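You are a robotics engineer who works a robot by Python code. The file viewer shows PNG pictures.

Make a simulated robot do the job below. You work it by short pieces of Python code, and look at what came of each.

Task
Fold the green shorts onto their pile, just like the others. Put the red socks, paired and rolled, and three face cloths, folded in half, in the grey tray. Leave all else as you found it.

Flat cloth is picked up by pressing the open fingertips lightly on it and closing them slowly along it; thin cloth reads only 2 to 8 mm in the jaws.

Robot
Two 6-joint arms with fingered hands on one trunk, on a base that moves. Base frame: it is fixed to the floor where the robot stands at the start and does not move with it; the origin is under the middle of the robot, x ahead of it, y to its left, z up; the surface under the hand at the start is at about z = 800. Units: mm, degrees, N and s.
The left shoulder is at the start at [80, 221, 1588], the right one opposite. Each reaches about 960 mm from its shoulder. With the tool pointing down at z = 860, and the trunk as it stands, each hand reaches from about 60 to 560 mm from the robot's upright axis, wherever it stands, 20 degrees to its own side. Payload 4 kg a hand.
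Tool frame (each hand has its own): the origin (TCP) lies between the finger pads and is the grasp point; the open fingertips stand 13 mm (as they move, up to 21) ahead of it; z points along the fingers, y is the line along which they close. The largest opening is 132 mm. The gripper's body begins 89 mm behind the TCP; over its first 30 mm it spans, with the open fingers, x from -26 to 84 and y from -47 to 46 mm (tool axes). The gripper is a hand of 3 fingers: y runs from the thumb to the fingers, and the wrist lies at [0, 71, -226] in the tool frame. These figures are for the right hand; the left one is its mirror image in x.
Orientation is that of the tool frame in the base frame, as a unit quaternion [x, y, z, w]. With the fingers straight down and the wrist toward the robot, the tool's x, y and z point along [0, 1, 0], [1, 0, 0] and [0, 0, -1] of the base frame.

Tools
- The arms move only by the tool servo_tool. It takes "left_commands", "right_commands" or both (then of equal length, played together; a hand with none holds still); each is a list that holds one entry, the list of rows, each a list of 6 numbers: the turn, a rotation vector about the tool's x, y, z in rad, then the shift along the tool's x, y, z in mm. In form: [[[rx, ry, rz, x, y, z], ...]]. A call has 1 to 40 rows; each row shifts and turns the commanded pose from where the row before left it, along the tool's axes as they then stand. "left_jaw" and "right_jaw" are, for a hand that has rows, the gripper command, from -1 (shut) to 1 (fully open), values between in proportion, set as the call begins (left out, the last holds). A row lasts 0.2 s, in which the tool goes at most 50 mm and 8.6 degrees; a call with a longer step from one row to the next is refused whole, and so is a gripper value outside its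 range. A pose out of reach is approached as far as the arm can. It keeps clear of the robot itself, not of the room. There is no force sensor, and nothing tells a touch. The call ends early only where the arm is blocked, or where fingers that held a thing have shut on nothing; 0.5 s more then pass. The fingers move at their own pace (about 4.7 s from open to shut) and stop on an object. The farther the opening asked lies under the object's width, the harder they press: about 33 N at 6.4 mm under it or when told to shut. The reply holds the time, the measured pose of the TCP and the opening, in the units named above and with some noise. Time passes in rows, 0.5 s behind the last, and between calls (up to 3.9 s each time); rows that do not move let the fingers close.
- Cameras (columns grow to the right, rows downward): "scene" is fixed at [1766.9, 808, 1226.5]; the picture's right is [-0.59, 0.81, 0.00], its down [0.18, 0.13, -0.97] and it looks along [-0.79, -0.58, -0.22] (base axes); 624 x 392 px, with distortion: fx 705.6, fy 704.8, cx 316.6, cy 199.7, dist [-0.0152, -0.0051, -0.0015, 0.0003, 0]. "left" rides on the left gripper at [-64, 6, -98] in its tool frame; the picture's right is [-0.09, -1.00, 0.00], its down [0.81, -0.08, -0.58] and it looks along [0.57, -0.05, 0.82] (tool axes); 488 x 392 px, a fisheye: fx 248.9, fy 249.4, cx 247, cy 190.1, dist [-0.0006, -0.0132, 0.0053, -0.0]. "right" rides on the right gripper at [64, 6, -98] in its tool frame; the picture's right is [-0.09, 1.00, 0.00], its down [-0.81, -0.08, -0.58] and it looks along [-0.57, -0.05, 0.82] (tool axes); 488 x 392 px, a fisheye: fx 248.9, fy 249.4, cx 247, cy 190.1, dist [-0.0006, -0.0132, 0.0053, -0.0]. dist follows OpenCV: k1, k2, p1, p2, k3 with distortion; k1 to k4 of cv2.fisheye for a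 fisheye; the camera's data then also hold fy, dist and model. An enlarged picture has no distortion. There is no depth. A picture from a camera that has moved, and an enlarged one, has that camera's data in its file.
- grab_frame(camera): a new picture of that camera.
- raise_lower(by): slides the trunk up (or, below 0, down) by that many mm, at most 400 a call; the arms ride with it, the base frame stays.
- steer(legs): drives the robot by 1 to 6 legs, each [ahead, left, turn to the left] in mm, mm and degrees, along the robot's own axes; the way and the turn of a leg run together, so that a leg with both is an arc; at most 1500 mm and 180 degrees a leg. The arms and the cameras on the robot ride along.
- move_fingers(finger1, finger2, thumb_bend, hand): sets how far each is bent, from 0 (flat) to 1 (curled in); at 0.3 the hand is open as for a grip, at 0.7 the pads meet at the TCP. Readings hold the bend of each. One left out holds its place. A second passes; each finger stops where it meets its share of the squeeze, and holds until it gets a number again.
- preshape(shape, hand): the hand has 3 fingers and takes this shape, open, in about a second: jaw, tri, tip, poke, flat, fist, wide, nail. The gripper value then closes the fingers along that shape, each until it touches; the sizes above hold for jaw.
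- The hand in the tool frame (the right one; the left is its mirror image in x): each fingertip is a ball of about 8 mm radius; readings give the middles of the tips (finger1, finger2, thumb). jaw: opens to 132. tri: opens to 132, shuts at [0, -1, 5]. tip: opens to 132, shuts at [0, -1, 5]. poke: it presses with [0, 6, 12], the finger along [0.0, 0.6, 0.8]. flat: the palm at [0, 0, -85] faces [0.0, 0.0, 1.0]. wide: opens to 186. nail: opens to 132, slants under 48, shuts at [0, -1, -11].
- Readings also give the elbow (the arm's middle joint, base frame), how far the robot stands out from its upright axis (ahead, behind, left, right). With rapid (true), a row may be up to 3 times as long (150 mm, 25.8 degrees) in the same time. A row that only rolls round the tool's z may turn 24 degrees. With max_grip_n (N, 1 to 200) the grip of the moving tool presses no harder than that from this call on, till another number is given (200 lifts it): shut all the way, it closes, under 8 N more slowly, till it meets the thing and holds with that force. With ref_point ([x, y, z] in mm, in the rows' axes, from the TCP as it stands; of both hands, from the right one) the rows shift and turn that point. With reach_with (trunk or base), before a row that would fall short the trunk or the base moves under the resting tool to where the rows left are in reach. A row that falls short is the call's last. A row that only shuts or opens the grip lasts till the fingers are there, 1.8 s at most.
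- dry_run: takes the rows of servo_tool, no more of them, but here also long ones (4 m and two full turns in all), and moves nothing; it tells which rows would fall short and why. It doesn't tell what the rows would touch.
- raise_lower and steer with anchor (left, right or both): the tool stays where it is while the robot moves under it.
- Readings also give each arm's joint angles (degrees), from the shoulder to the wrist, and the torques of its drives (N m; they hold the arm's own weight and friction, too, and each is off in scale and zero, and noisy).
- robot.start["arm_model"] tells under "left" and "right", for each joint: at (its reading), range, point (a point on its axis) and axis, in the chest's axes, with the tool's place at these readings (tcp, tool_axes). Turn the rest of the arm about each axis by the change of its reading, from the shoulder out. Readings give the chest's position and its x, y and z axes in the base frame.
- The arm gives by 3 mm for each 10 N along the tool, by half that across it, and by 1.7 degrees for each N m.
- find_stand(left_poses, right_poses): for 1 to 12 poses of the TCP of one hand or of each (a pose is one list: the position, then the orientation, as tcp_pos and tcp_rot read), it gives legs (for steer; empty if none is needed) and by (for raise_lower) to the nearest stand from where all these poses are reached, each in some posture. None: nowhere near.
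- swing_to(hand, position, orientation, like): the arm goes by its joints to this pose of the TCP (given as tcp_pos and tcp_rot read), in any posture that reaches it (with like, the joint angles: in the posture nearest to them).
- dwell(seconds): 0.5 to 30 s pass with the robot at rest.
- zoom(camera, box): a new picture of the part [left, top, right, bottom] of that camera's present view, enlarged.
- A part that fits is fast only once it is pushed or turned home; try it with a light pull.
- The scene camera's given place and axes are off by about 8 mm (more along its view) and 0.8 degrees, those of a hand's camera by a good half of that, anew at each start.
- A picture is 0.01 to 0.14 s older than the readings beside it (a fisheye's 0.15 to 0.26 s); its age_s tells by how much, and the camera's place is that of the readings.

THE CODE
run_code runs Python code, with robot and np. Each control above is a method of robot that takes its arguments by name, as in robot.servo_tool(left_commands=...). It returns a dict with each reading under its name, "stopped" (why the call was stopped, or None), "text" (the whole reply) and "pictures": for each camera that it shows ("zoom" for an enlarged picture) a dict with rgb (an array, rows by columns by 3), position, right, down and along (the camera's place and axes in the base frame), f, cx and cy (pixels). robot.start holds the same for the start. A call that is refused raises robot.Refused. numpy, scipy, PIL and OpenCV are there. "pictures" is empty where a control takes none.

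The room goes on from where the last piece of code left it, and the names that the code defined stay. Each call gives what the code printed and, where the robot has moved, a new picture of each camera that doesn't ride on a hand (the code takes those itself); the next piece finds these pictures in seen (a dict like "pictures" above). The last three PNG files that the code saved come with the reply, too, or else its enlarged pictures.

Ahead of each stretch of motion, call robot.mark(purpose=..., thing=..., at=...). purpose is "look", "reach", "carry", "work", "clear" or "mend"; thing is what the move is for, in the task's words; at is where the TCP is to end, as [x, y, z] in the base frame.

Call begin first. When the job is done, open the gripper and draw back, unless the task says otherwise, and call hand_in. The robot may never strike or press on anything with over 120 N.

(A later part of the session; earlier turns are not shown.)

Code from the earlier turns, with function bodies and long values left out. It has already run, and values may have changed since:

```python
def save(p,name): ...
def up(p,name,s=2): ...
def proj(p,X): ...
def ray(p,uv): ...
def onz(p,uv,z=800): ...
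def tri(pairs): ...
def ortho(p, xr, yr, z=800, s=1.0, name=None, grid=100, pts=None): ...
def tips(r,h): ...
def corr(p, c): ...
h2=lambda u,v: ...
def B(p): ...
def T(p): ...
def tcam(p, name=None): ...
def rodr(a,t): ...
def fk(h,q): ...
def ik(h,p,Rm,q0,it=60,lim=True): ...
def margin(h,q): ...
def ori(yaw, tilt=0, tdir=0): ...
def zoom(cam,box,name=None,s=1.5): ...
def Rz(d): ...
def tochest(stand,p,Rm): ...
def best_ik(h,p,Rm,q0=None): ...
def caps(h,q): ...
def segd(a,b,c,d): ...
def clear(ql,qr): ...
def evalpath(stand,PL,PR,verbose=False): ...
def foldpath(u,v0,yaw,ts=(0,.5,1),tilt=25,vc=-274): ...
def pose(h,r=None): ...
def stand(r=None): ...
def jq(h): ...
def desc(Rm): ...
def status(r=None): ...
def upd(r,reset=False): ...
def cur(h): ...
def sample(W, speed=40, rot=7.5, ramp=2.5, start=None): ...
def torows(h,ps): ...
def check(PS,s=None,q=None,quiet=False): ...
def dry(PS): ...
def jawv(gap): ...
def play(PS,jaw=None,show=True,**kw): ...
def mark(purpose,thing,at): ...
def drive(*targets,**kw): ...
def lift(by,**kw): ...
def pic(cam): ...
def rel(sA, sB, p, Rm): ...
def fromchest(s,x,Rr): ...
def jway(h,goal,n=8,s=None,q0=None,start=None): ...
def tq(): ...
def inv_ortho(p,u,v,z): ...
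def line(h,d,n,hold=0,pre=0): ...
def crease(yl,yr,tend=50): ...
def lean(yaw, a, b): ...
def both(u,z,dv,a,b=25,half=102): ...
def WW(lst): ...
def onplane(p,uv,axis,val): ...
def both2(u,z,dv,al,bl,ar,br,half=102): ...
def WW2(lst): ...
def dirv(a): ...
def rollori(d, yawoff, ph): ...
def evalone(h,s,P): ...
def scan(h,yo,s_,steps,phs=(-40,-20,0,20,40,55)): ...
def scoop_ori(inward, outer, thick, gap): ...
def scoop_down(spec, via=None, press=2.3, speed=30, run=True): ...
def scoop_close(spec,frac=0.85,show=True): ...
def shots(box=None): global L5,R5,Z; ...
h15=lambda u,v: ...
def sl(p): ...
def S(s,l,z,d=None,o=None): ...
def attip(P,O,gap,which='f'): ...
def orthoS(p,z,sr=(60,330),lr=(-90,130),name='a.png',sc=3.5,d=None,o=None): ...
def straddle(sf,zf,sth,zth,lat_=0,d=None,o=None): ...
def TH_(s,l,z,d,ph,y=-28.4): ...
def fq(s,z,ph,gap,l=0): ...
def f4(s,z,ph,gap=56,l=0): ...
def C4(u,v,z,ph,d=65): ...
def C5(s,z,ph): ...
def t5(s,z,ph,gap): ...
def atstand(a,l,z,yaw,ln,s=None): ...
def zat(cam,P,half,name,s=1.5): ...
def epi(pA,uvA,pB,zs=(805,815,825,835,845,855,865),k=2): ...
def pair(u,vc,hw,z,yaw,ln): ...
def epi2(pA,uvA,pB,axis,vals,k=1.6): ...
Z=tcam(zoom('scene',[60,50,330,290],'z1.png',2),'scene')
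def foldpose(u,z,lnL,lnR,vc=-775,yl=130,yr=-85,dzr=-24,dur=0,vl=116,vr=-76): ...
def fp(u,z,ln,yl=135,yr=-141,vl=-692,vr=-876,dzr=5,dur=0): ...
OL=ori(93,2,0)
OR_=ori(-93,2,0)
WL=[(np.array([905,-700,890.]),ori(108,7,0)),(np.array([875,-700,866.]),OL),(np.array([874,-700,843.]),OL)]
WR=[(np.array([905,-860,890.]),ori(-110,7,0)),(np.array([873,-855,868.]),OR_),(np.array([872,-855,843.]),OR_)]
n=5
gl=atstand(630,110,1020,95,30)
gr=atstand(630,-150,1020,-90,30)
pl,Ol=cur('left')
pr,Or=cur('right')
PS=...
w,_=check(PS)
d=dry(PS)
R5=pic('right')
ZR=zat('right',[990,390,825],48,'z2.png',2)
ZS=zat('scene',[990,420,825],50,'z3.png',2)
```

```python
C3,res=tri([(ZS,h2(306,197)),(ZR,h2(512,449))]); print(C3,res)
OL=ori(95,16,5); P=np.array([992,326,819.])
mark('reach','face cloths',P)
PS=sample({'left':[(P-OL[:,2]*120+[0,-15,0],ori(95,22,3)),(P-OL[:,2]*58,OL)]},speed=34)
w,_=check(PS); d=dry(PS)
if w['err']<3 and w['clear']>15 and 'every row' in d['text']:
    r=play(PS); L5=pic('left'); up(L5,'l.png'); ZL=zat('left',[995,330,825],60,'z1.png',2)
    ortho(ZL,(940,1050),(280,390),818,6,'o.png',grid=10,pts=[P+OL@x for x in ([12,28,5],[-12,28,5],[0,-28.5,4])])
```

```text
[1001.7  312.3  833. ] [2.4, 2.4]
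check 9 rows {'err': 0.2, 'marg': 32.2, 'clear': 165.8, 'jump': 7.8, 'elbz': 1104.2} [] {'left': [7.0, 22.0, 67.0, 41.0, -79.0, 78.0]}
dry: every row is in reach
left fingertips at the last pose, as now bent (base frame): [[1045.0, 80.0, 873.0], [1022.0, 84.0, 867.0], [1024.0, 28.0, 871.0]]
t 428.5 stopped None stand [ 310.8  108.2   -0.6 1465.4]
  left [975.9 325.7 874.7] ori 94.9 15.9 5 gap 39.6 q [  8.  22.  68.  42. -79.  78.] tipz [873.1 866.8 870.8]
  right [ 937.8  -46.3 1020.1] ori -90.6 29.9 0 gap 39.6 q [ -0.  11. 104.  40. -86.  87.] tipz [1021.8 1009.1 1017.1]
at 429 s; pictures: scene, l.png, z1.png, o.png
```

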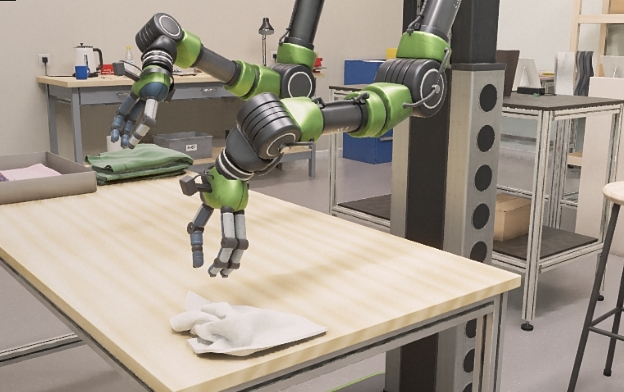

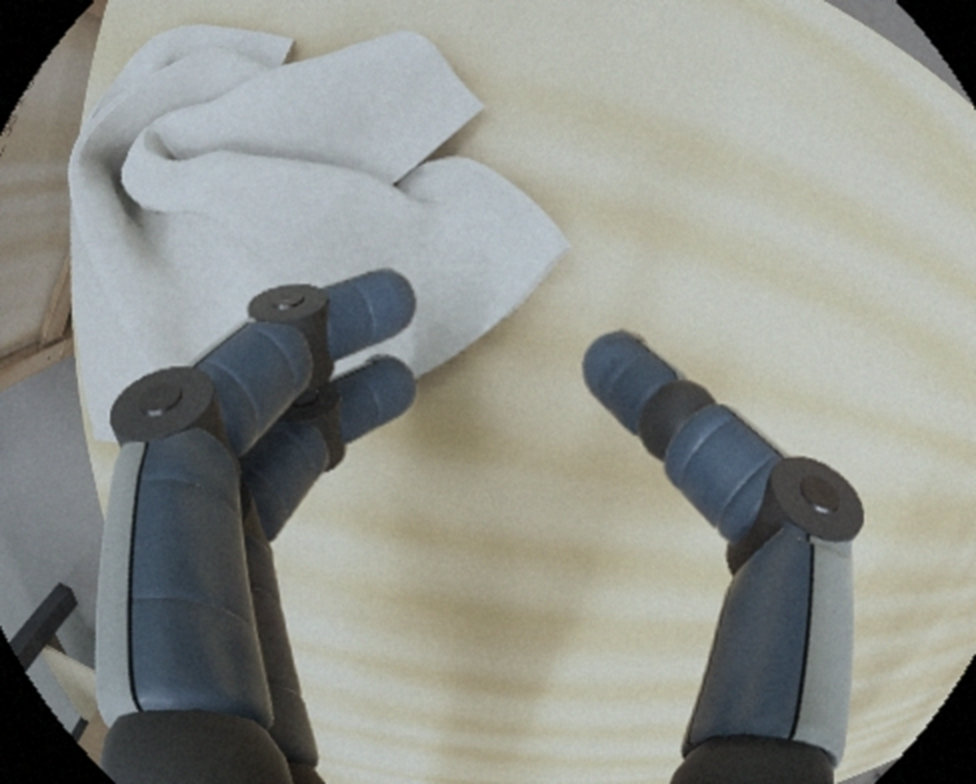

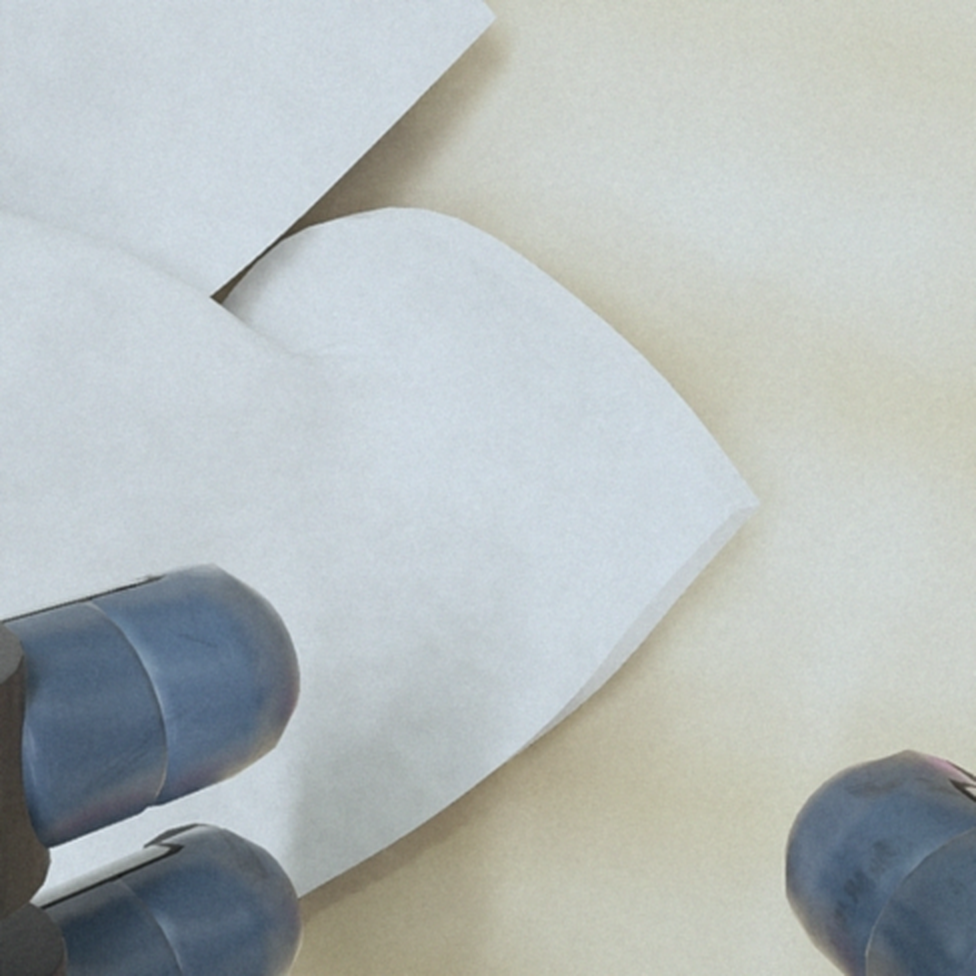

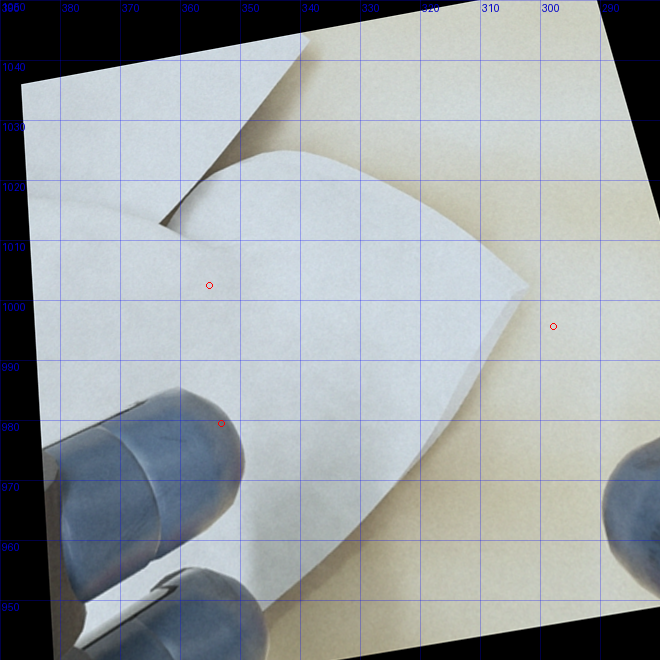

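```python
OL=lean(92,12,6); P=np.array([993,314.5,817.])
print([np.round(P+OL@x,1) for x in ([12,28,5],[-12,28,5],[0,-28.5,4])])
PS=sample({'left':[(P+[-5,0,24],OL),(P,OL)]},speed=14)
w,_=check(PS)
if w['err']<3:
    r=play(PS); L5=pic('left'); up(L5,'l0.png'); ZS=zat('scene',[995,320,830],24,'z3.png',1.5)
```

```text
[array([981. , 342.6, 812.3]), array([1004.5,  343.1,  817.3]), array([995.1, 286.6, 810.4])]
check 7 rows {'err': 0.1, 'marg': 36.8, 'clear': 268.8, 'jump': 5.5, 'elbz': 1134.7} [] {'left': [4.0, 32.0, 43.0, 38.0, -69.0, 72.0]}
t 430.5 stopped None stand [ 310.8  108.2   -0.6 1465.5]
  left [993.3 315.3 818. ] ori 91.9 13.4 27 gap 39.6 q [  4.  32.  44.  37. -70.  72.] tipz [818.2 813.5 811.2]
  right [ 937.5  -46.4 1020.2] ori -90.6 29.9 0 gap 39.6 q [ -0.  11. 104.  40. -86.  87.] tipz [1021.9 1009.2 1017.2]
at 431 s; pictures: scene, l0.png, z3.png
```

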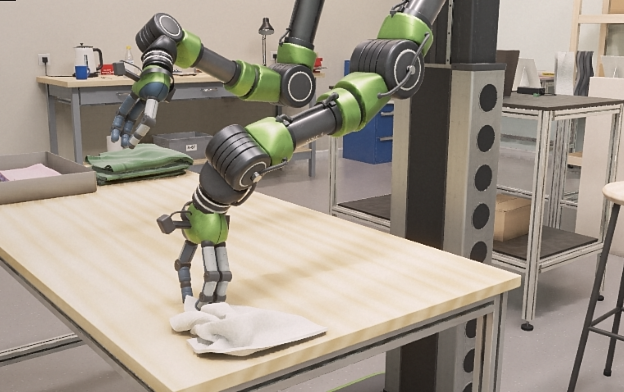

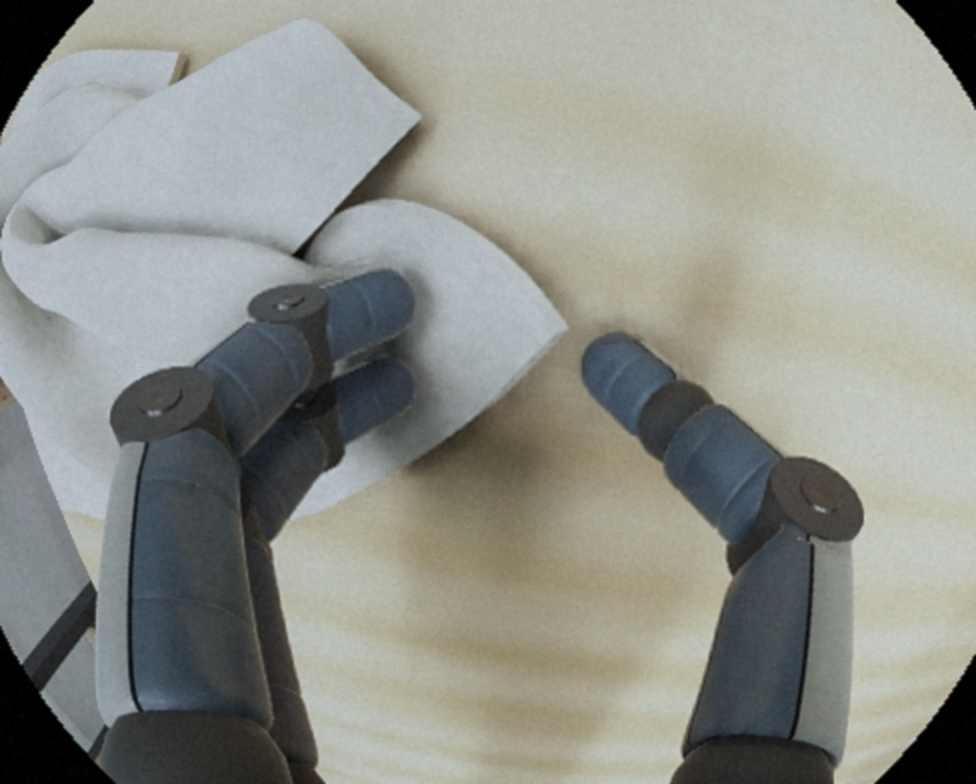

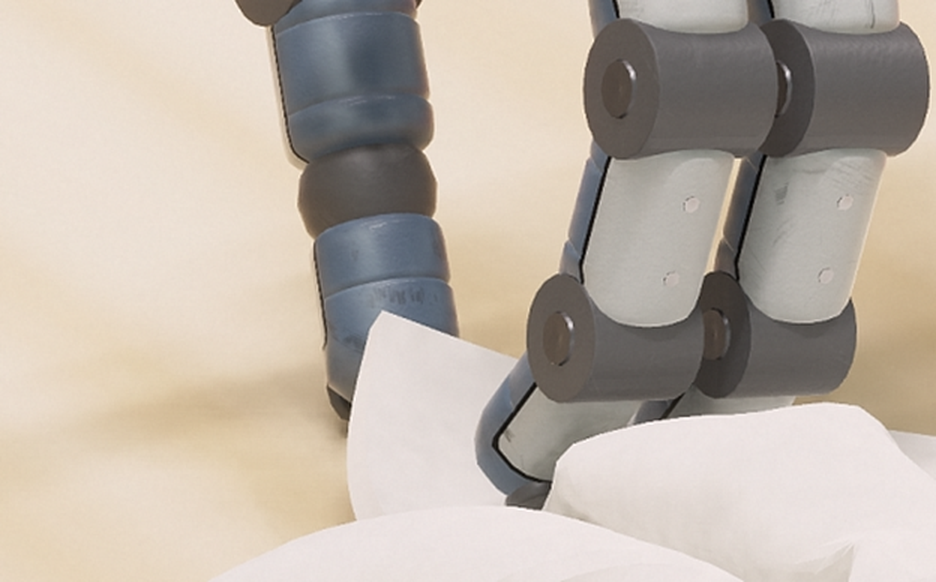

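```python
PS={'left':line('left',dirv(92)*18+[0,0,1.5],7,4)}
r=play(PS,jaw={'left':0},max_grip_n=14)
L5=pic('left'); up(L5,'l.png'); ZS=zat('scene',[995,320,830],24,'z3.png',1.5); print(r['left_bend'],r['left_fingertips'])
```

```text
t 433.2 stopped None stand [ 310.9  108.2   -0.6 1465.4]
  left [992.3 334.1 819.2] ori 91.9 13.4 27 gap 0.0 q [  6.  32.  44.  37. -71.  71.] tipz [816.3 812.5 813.4]
  right [ 937.8  -46.3 1020.3] ori -90.6 29.9 0 gap 39.6 q [ -0.  11. 104.  40. -86.  87.] tipz [1022.  1009.3 1017.3]
[0.7, 0.71, 0.7] [[-10.9, 6.5, 6.0], [12.0, 4.4, 4.7], [-0.5, -7.7, 5.3]]
at 434 s; pictures: scene, l.png, z3.png
```

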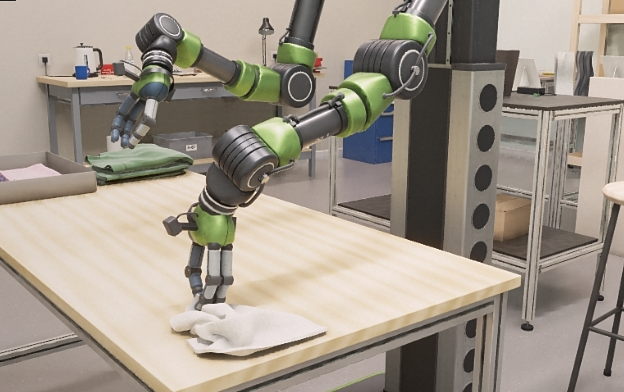

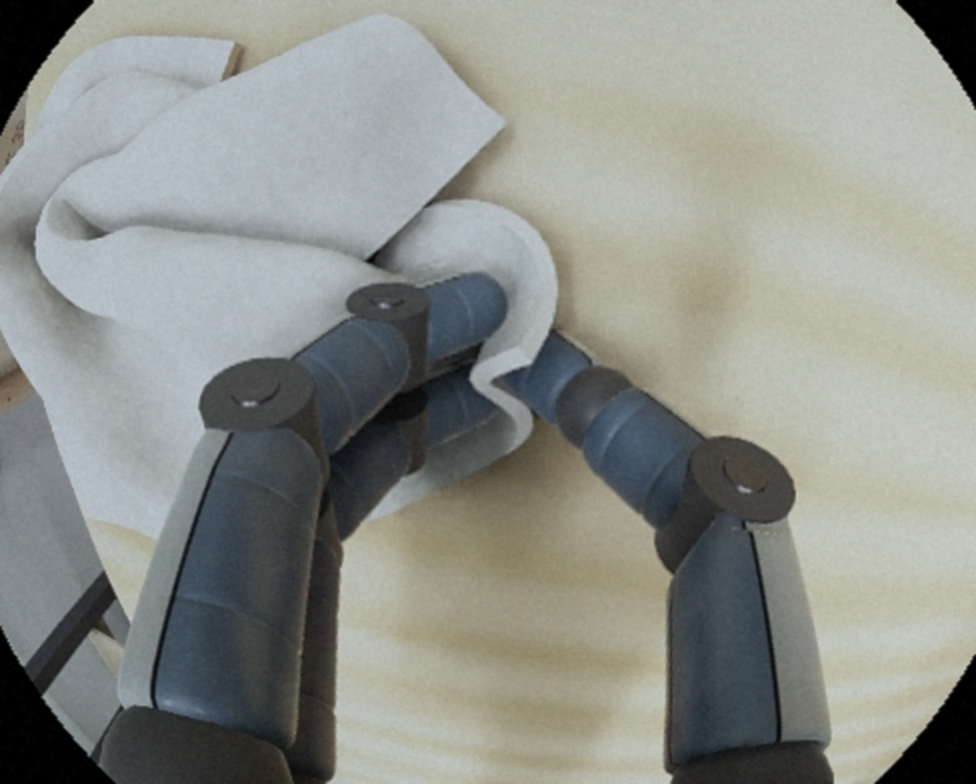

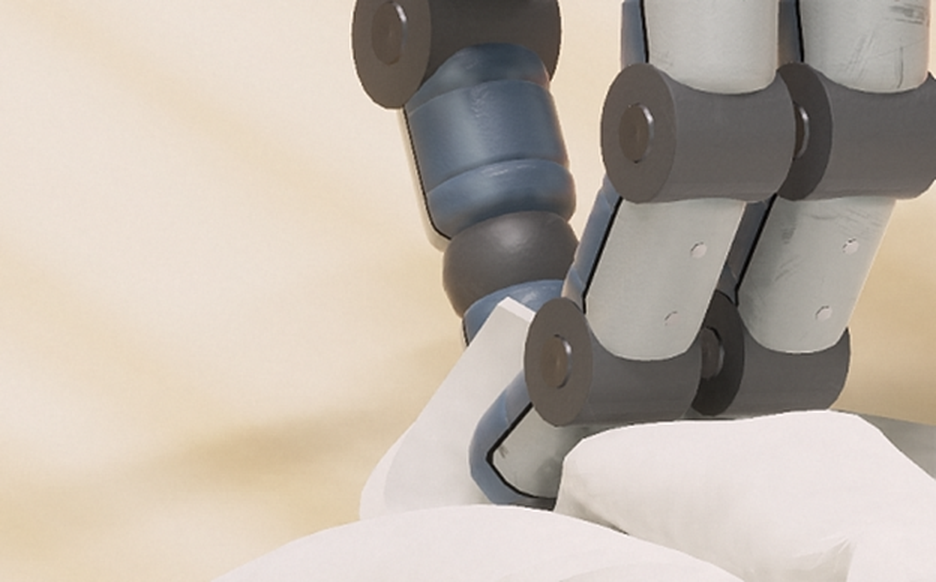

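```python
mark('carry','face cloths',[890,180,1135])
p,O=cur('left')
PS=sample({'left':[(p+[-5,-12,35],O),(np.array([940,255,930.]),ori(98,18,0)),(np.array([900,195,1040.]),ori(105,27,0)),(np.array([890,180,1135.]),ori(110,33,0))]},speed=27)
w,_=check(PS); d=dry(PS)
if w['err']<3 and w['clear']>15 and 'every row' in d['text']:
    r=play(PS); print(r['left_bend'])
```

```text
check 17 rows {'err': 0.1, 'marg': 21.2, 'clear': 141.1, 'jump': 8.4, 'elbz': 1096.9} [] {'left': [-13.0, 8.0, 126.0, 27.0, -81.0, 121.0]}
dry: every row is in reach
left fingertips at the last pose, as now bent (base frame): [[919.0, -53.0, 1135.0], [898.0, -58.0, 1124.0], [909.0, -69.0, 1132.0]]
t 437.7 stopped None stand [ 310.8  108.2   -0.6 1465.4]
  left [ 889.8  181.1 1135. ] ori 110.0 32.7 0 gap 0.0 q [-12.   8. 126.  28. -82. 120.] tipz [1134.3 1124.1 1131.9]
  right [ 938.   -46.7 1020. ] ori -90.6 29.9 0 gap 39.6 q [ -0.  11. 104.  40. -86.  87.] tipz [1021.7 1009.  1017. ]
[0.7, 0.71, 0.7]
at 438 s; pictures: scene
```

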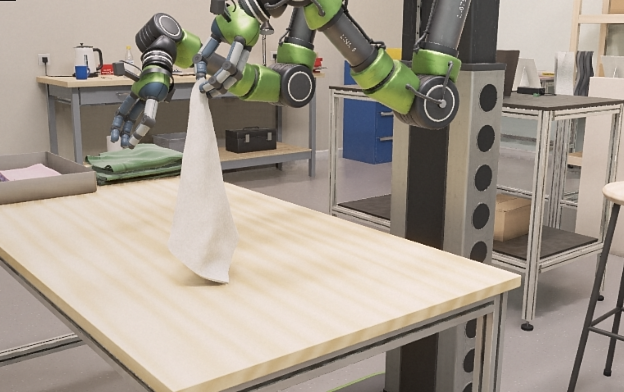

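```python
shots([110,60,340,300])
```

```text
at 439 s; pictures: l.png, r.png, z1.png
```

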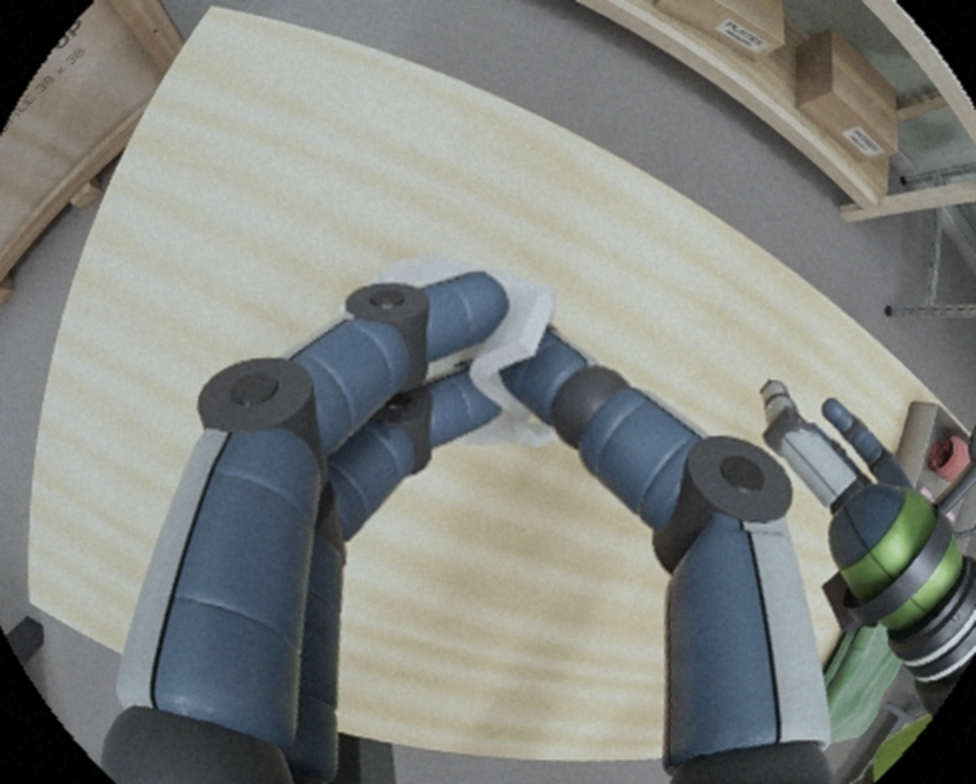

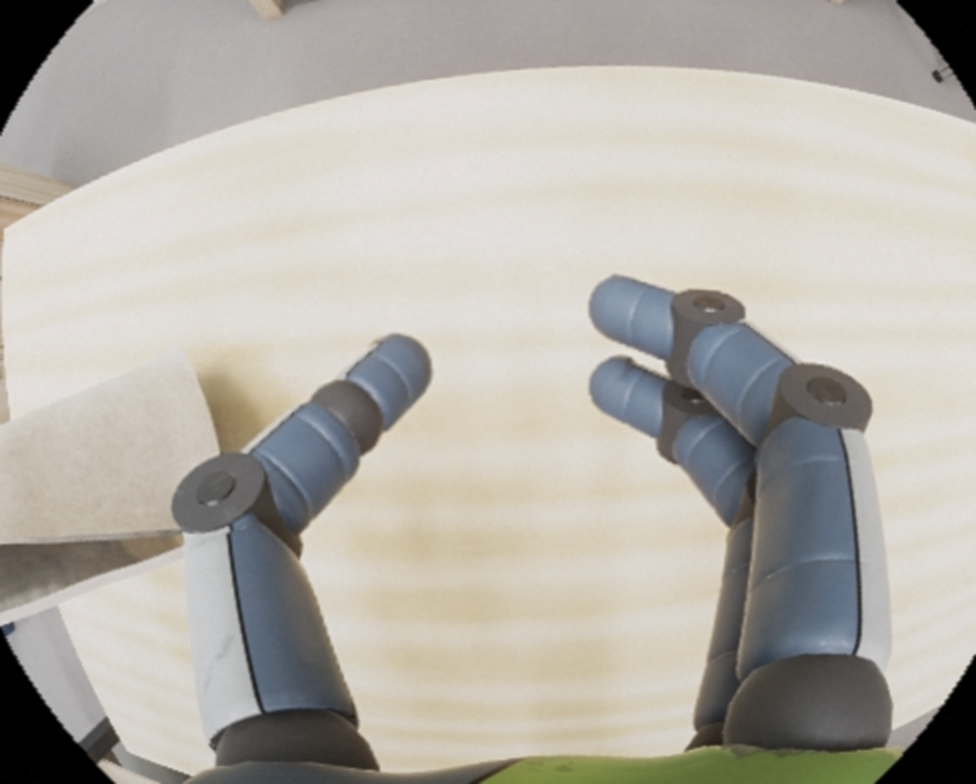

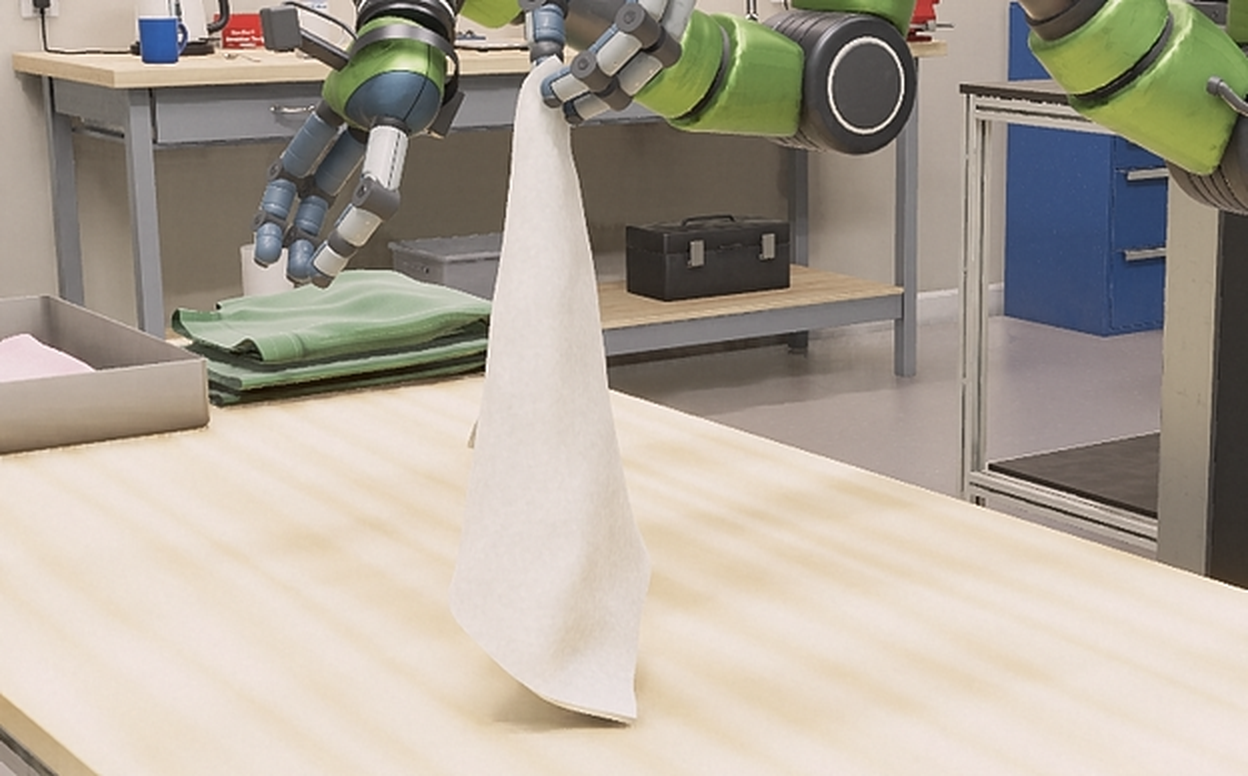

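```python
ZR=tcam(zoom('right',[0,170,170,340],'z2.png',2),'right'); ZL=tcam(zoom('left',[200,160,320,280],'z1.png',2),'left')
ZS=tcam(zoom('scene',[150,160,250,290],'z3.png',1.6),'scene')
```

```text
at 441 s; pictures: z2.png, z1.png, z3.png
```

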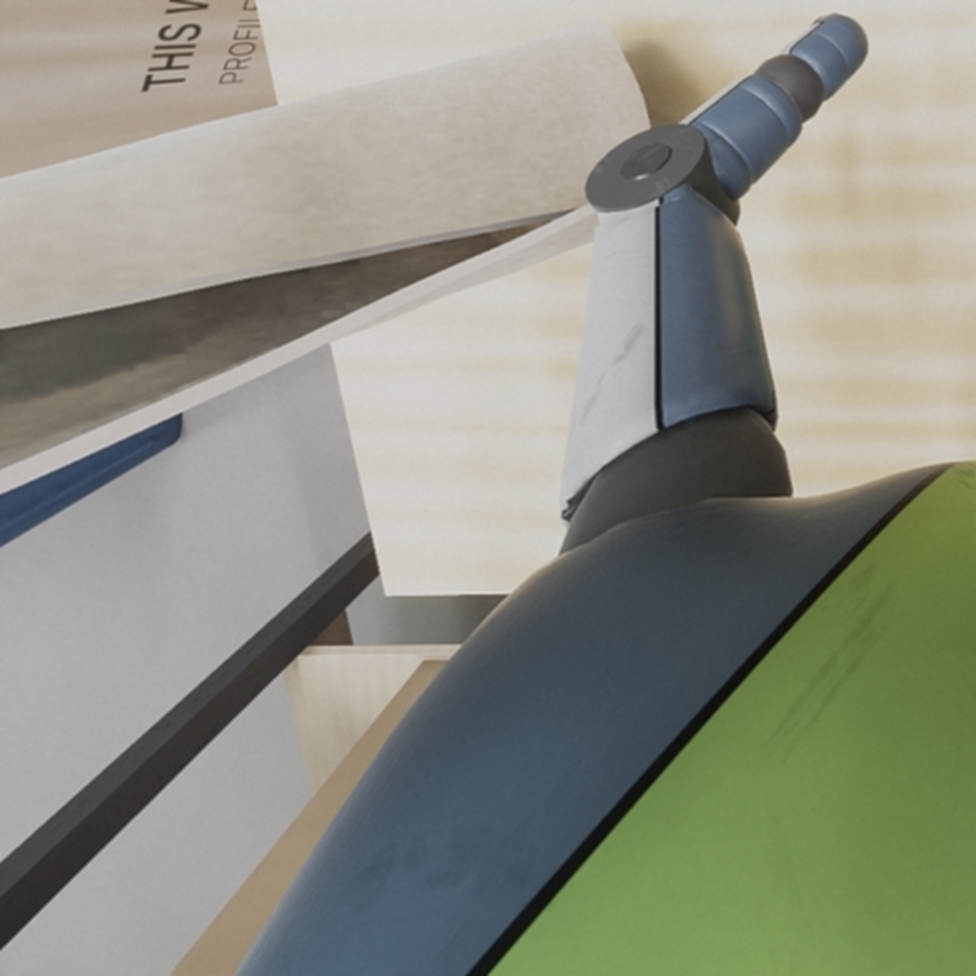

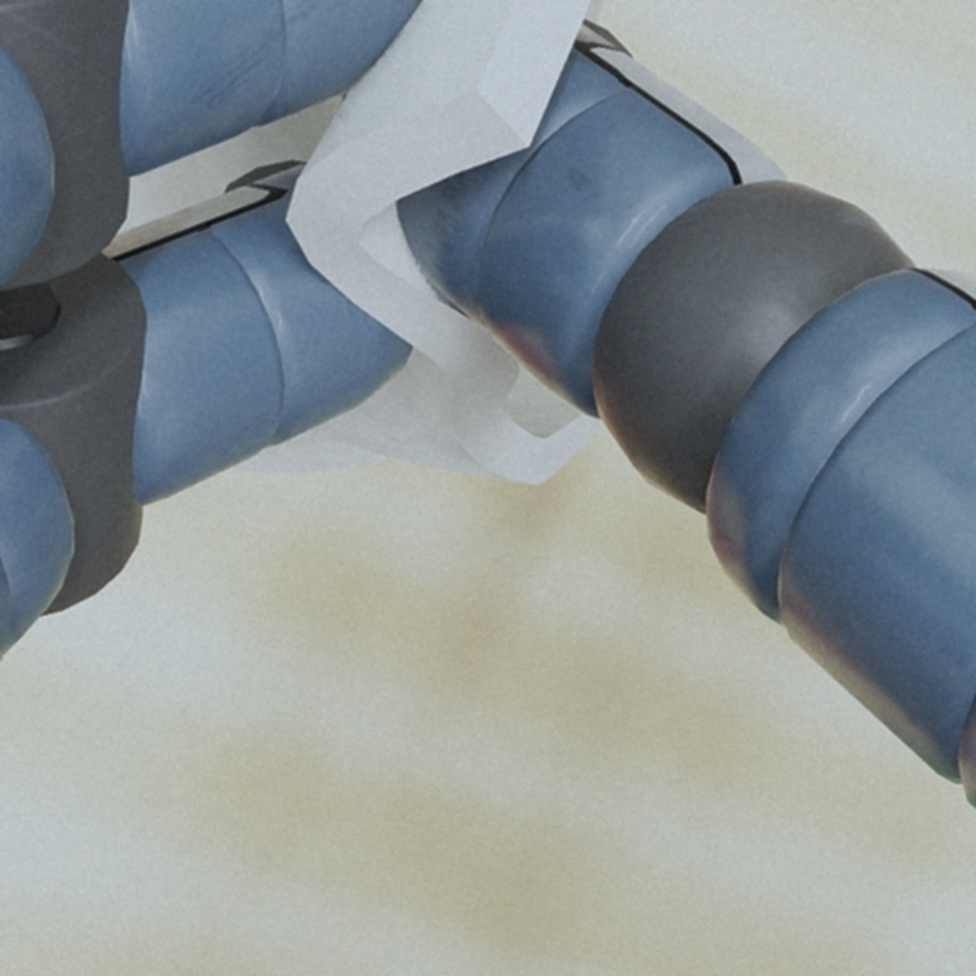

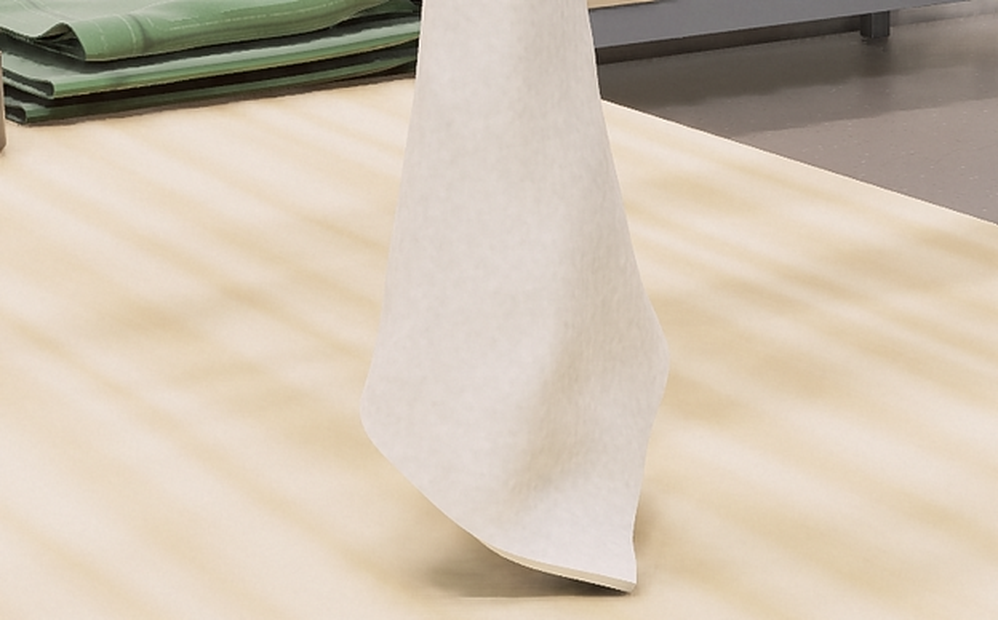

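```python
for u_ in (870,885,900): 
    X=onplane(Z,[h2(472,447)],0,u_)[0]; print(X,(proj(ZR,X)*2).round(),round(np.linalg.norm(X-pose('left')[0])))
for v_ in (80,100,120,140): 
    X=onplane(ZR,[h2(595,208)],1,v_)[0]; print(X,round(np.linalg.norm(X-pose('left')[0])))
```

```text
[870.   31.3 909.5] [810. 166.] 271
[885.   60.6 917. ] [750. 148.] 249
[900.   89.9 924.6] [687. 129.] 230
[889.8  80.  998.1] 170
[881.2 100.  976.5] 178
[872.7 120.  954.9] 191
[864.1 140.  933.4] 207
at 441 s; pictures: none, as the robot has not moved
```

```python
zh=116; O=ori(zh+90,60,zh); pre=np.array([915,5,978.])
mark('reach','face cloths',[872,105,935])
wr=jway('right',(pre,O),n=6)
for a,b in wr: print(a.round(),b[:,2].round(2))
PS=sample({'right':wr},speed=35,rot=7.5)
w,_=check(PS); d=dry(PS)
if w['err']<3 and w['clear']>15 and 'every row' in d['text'] and max(p[1] for p,_ in PS['right'])<20:
    r=play(PS); R5=pic('right'); up(R5,'r.png'); ZRa=zat('right',[880,100,925],70,'z2.png',2); Z=tcam(zoom('scene',[110,120,290,290],'z1.png',2),'scene')
```

```text
[934. -41. 989.] [ 0.31  0.08 -0.95]
[927. -32. 968.] [ 0.12  0.2  -0.97]
[920. -22. 956.] [-0.06  0.34 -0.94]
[914. -11. 955.] [-0.21  0.49 -0.84]
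[912.  -2. 962.] [-0.32  0.64 -0.69]
[915.   5. 978.] [-0.38  0.78 -0.5 ]
check 17 rows {'err': 0.1, 'marg': 13.8, 'clear': 144.9, 'jump': 4.9, 'elbz': 1106.3} [] {'right': [9.0, 30.0, 55.0, 68.0, -80.0, 158.0]}
dry: every row is in reach
right fingertips at the last pose, as now bent (base frame): [[857.0, -244.0, 965.0], [855.0, -232.0, 986.0], [911.0, -228.0, 976.0]]
t 444.6 stopped None stand [ 310.8  108.2   -0.6 1465.4]
  left [ 889.6  180.8 1135.2] ori 110.0 32.7 0 gap 0.0 q [-12.   8. 126.  28. -82. 120.] tipz [1134.5 1124.3 1132.1]
  right [915.    4.4 978.1] ori -154.1 59.9 116 gap 39.6 q [  9.  29.  56.  68. -80. 159.] tipz [965.1 985.6 975.7]
at 445 s; pictures: scene, r.png, z2.png, z1.png
```

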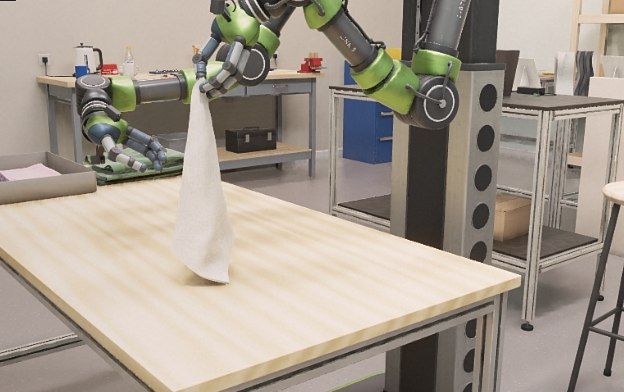

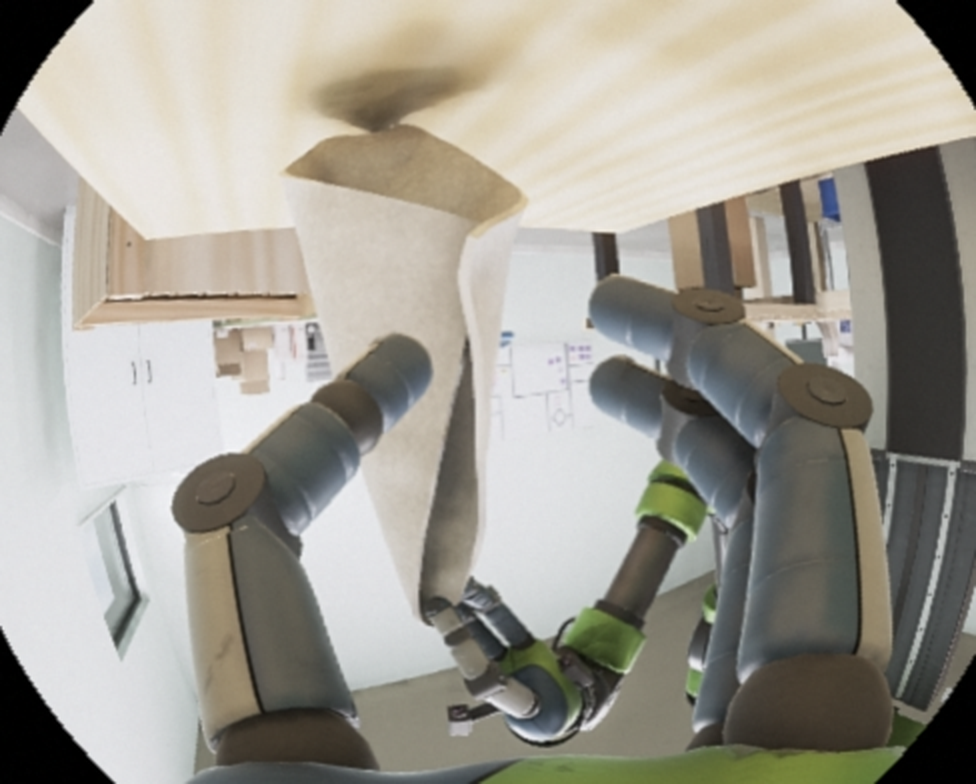

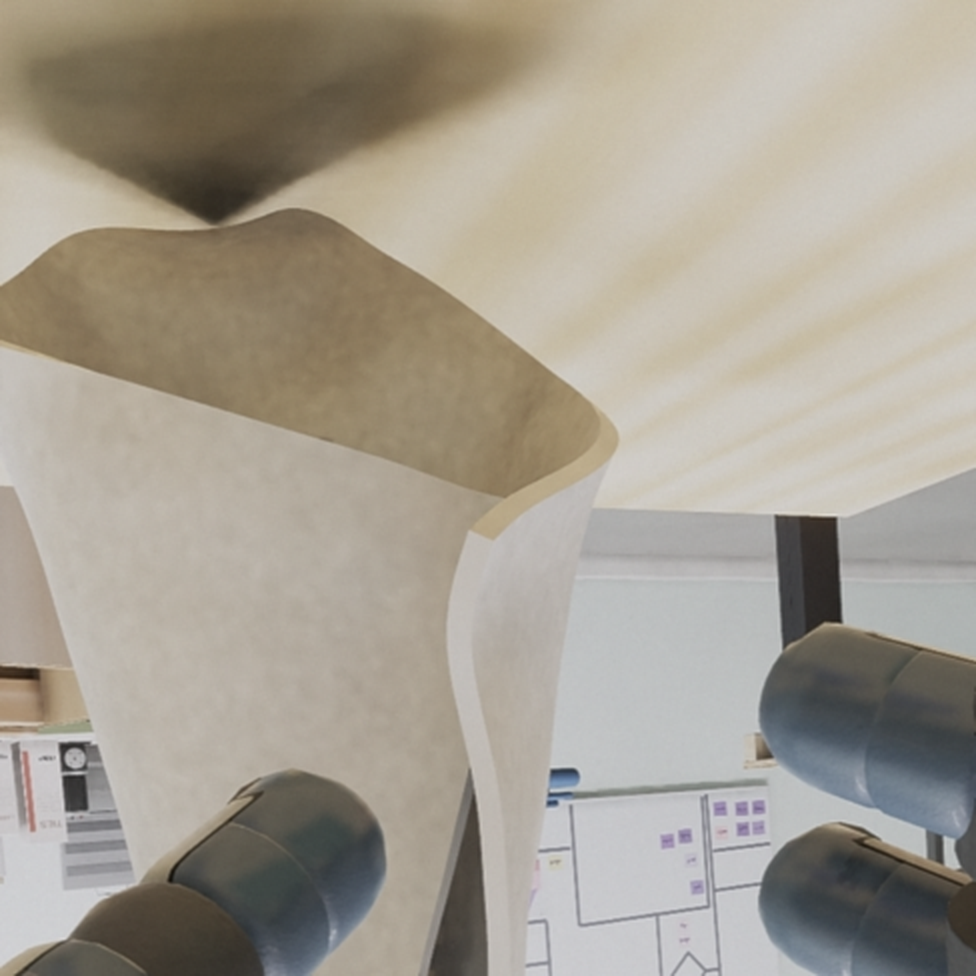

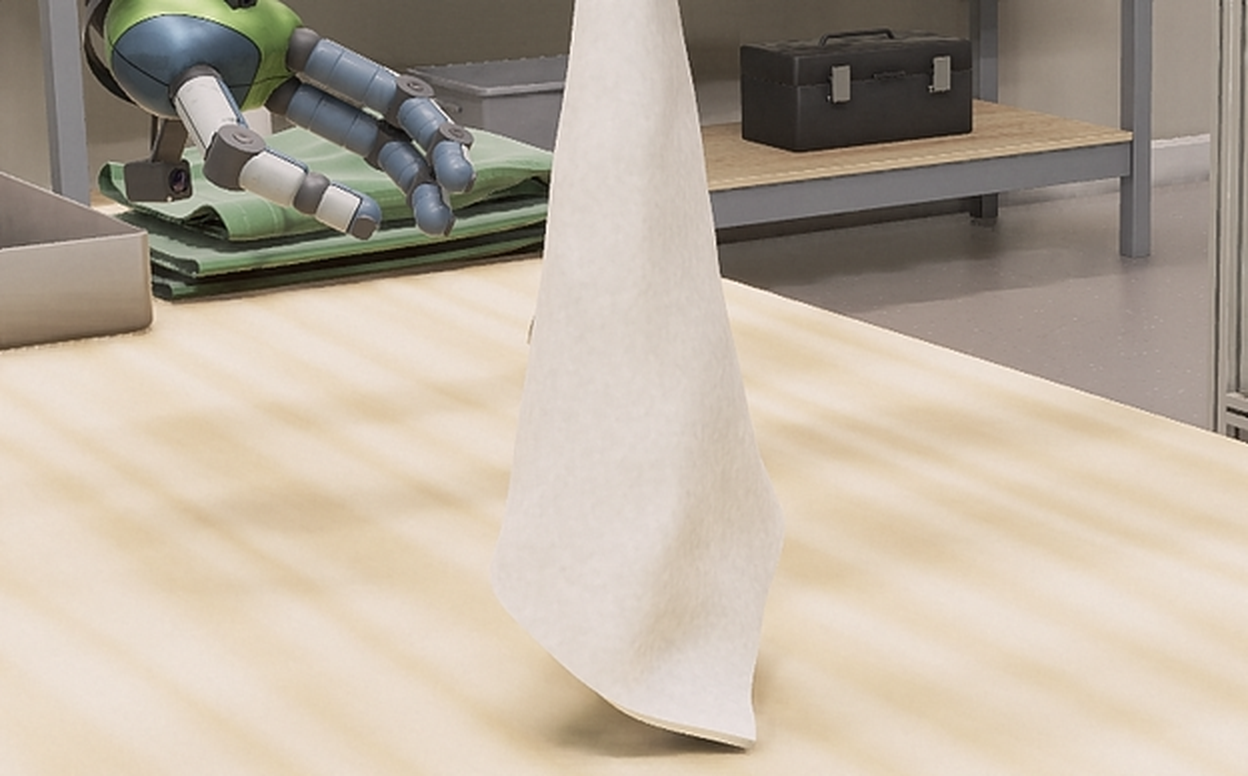

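```python
status()
print(tri([(ZRa,h2(482,535)),(Z,h2(529,343))]))
print(tri([(R5,h2(472,237)),(Z,h2(529,343))]))
import inspect
```

```text
t 444.6 stopped None stand [ 310.8  108.2   -0.6 1465.4]
  left [ 889.6  180.8 1135.2] ori 110.0 32.7 0 gap 0.0 q [-12.   8. 126.  28. -82. 120.] tipz [1134.5 1124.3 1132.1]
  right [915.    4.4 978.1] ori -154.1 59.9 116 gap 39.6 q [  9.  29.  56.  68. -80. 159.] tipz [965.1 985.6 975.7]
(array([891.6,  79. , 927.5]), [0.2, 0.2])
(array([892.1,  79.7, 927.4]), [0.2, 0.2])
at 445 s; pictures: none, as the robot has not moved
```

```python
C=np.array([892,79.5,927.5])
ZRa=zat('right',C+[0,20,20],70,'zr.png',1.5)
Z=zat('scene',C+[0,60,70],70,'z1.png',1.5)
R5=pic('right');up(R5,'r.png')
print(proj(ZRa,C),proj(Z,C),proj(R5,C))
p,Rm=cur('right');print(Rm.round(2))
```

```text
[269.86384997 193.95880202] [273.40055283 285.60598911] [236.10941737 118.45060224]
[[ 0.22 -0.9  -0.38]
 [-0.45 -0.44  0.78]
 [-0.87  0.   -0.5 ]]
at 445 s; pictures: zr.png, z1.png, r.png
```

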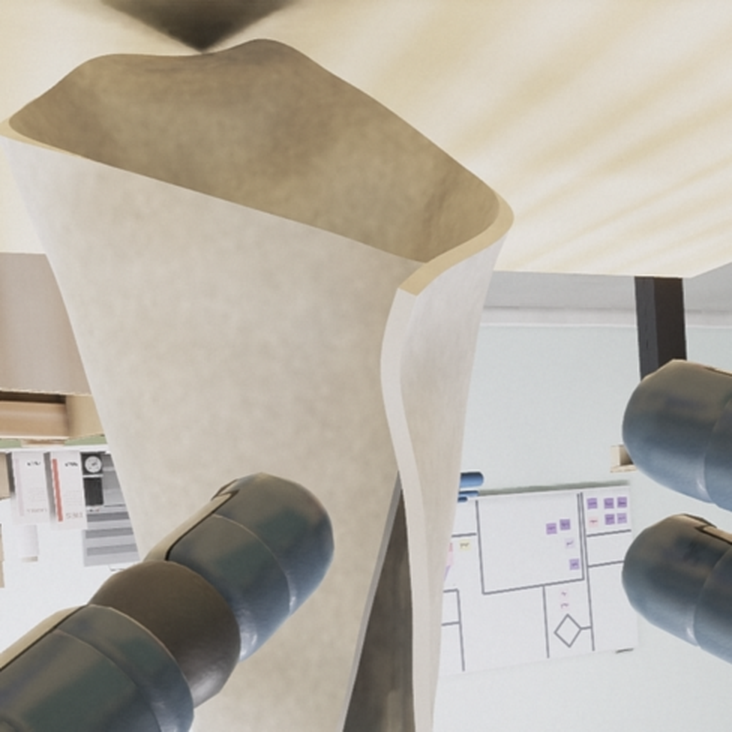

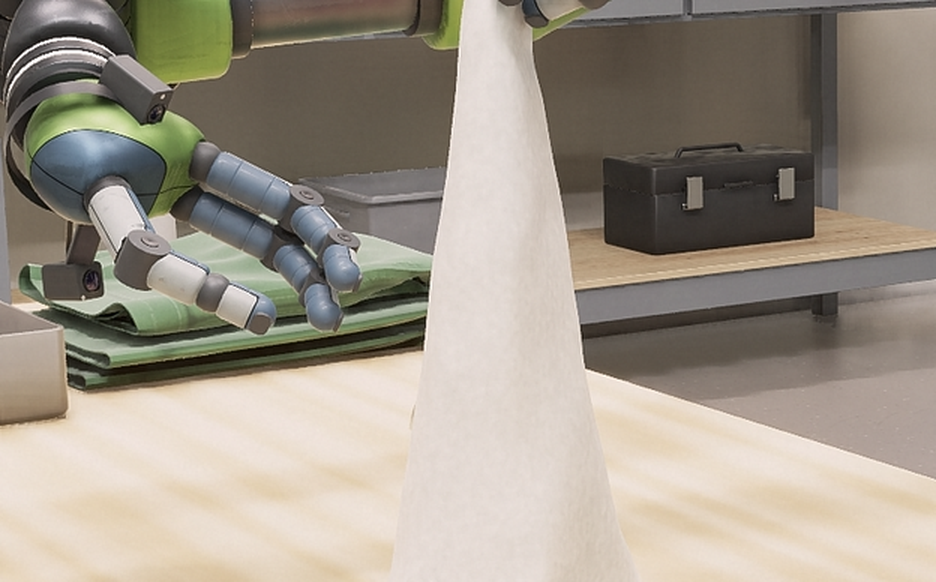

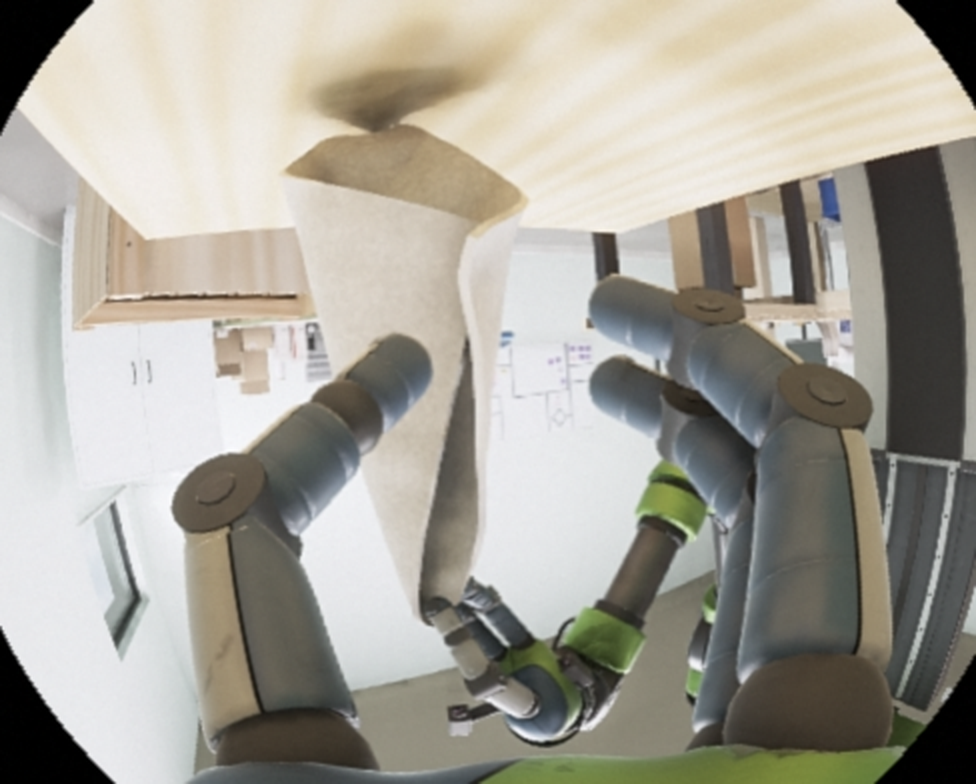

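```python
def s15(u,v): return ((u+.5)/1.5-.5,(v+.5)/1.5-.5)
TL=pose('left')[0]
def onsph(p,uv,c,r):
    d=ray(p,uv)[0];o=np.asarray(p['position']);b=d@(c-o);D=b*b-((c-o)@(c-o)-r*r)
    return [(o+d*(b+s*np.sqrt(max(D,0)))).round(0) for s in (-1,1)],round(float(np.sqrt(((c-o)@(c-o))-b*b)),1)
print(np.linalg.norm(C-TL))
for uv in [(405,290),(445,267)]:
    for r in (225,232,240): print(uv,r,onsph(ZRa,s15(*uv),TL,r))
L5=pic('left');up(L5,'l.png')
print(proj(L5,C), L5['position'])
Z=zat('scene',C+[0,60,20],130,'z1.png',1.5)
ZL=zat('left',C+[0,40,0],70,'zl.png',1.5);print(proj(ZL,C)*1.5)
```

```text
231.1079582470467
(405, 290) 225 ([array([874., 125., 917.]), array([874., 125., 917.])], 226.0)
(405, 290) 232 ([array([893.,  77., 928.]), array([856., 173., 906.])], 226.0)
(405, 290) 240 ([array([903.,  51., 934.]), array([846., 198., 900.])], 226.0)
(445, 267) 225 ([array([867., 114., 913.]), array([867., 114., 913.])], 232.7)
(445, 267) 232 ([array([867., 114., 913.]), array([867., 114., 913.])], 232.7)
(445, 267) 240 ([array([890.,  62., 927.]), array([844., 166., 900.])], 232.7)
[278.63460374 198.4589761 ] [ 885.01206195  206.07458281 1244.57505835]
[467.06465047 407.93245286]
at 445 s; pictures: l.png, z1.png, zl.png
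```

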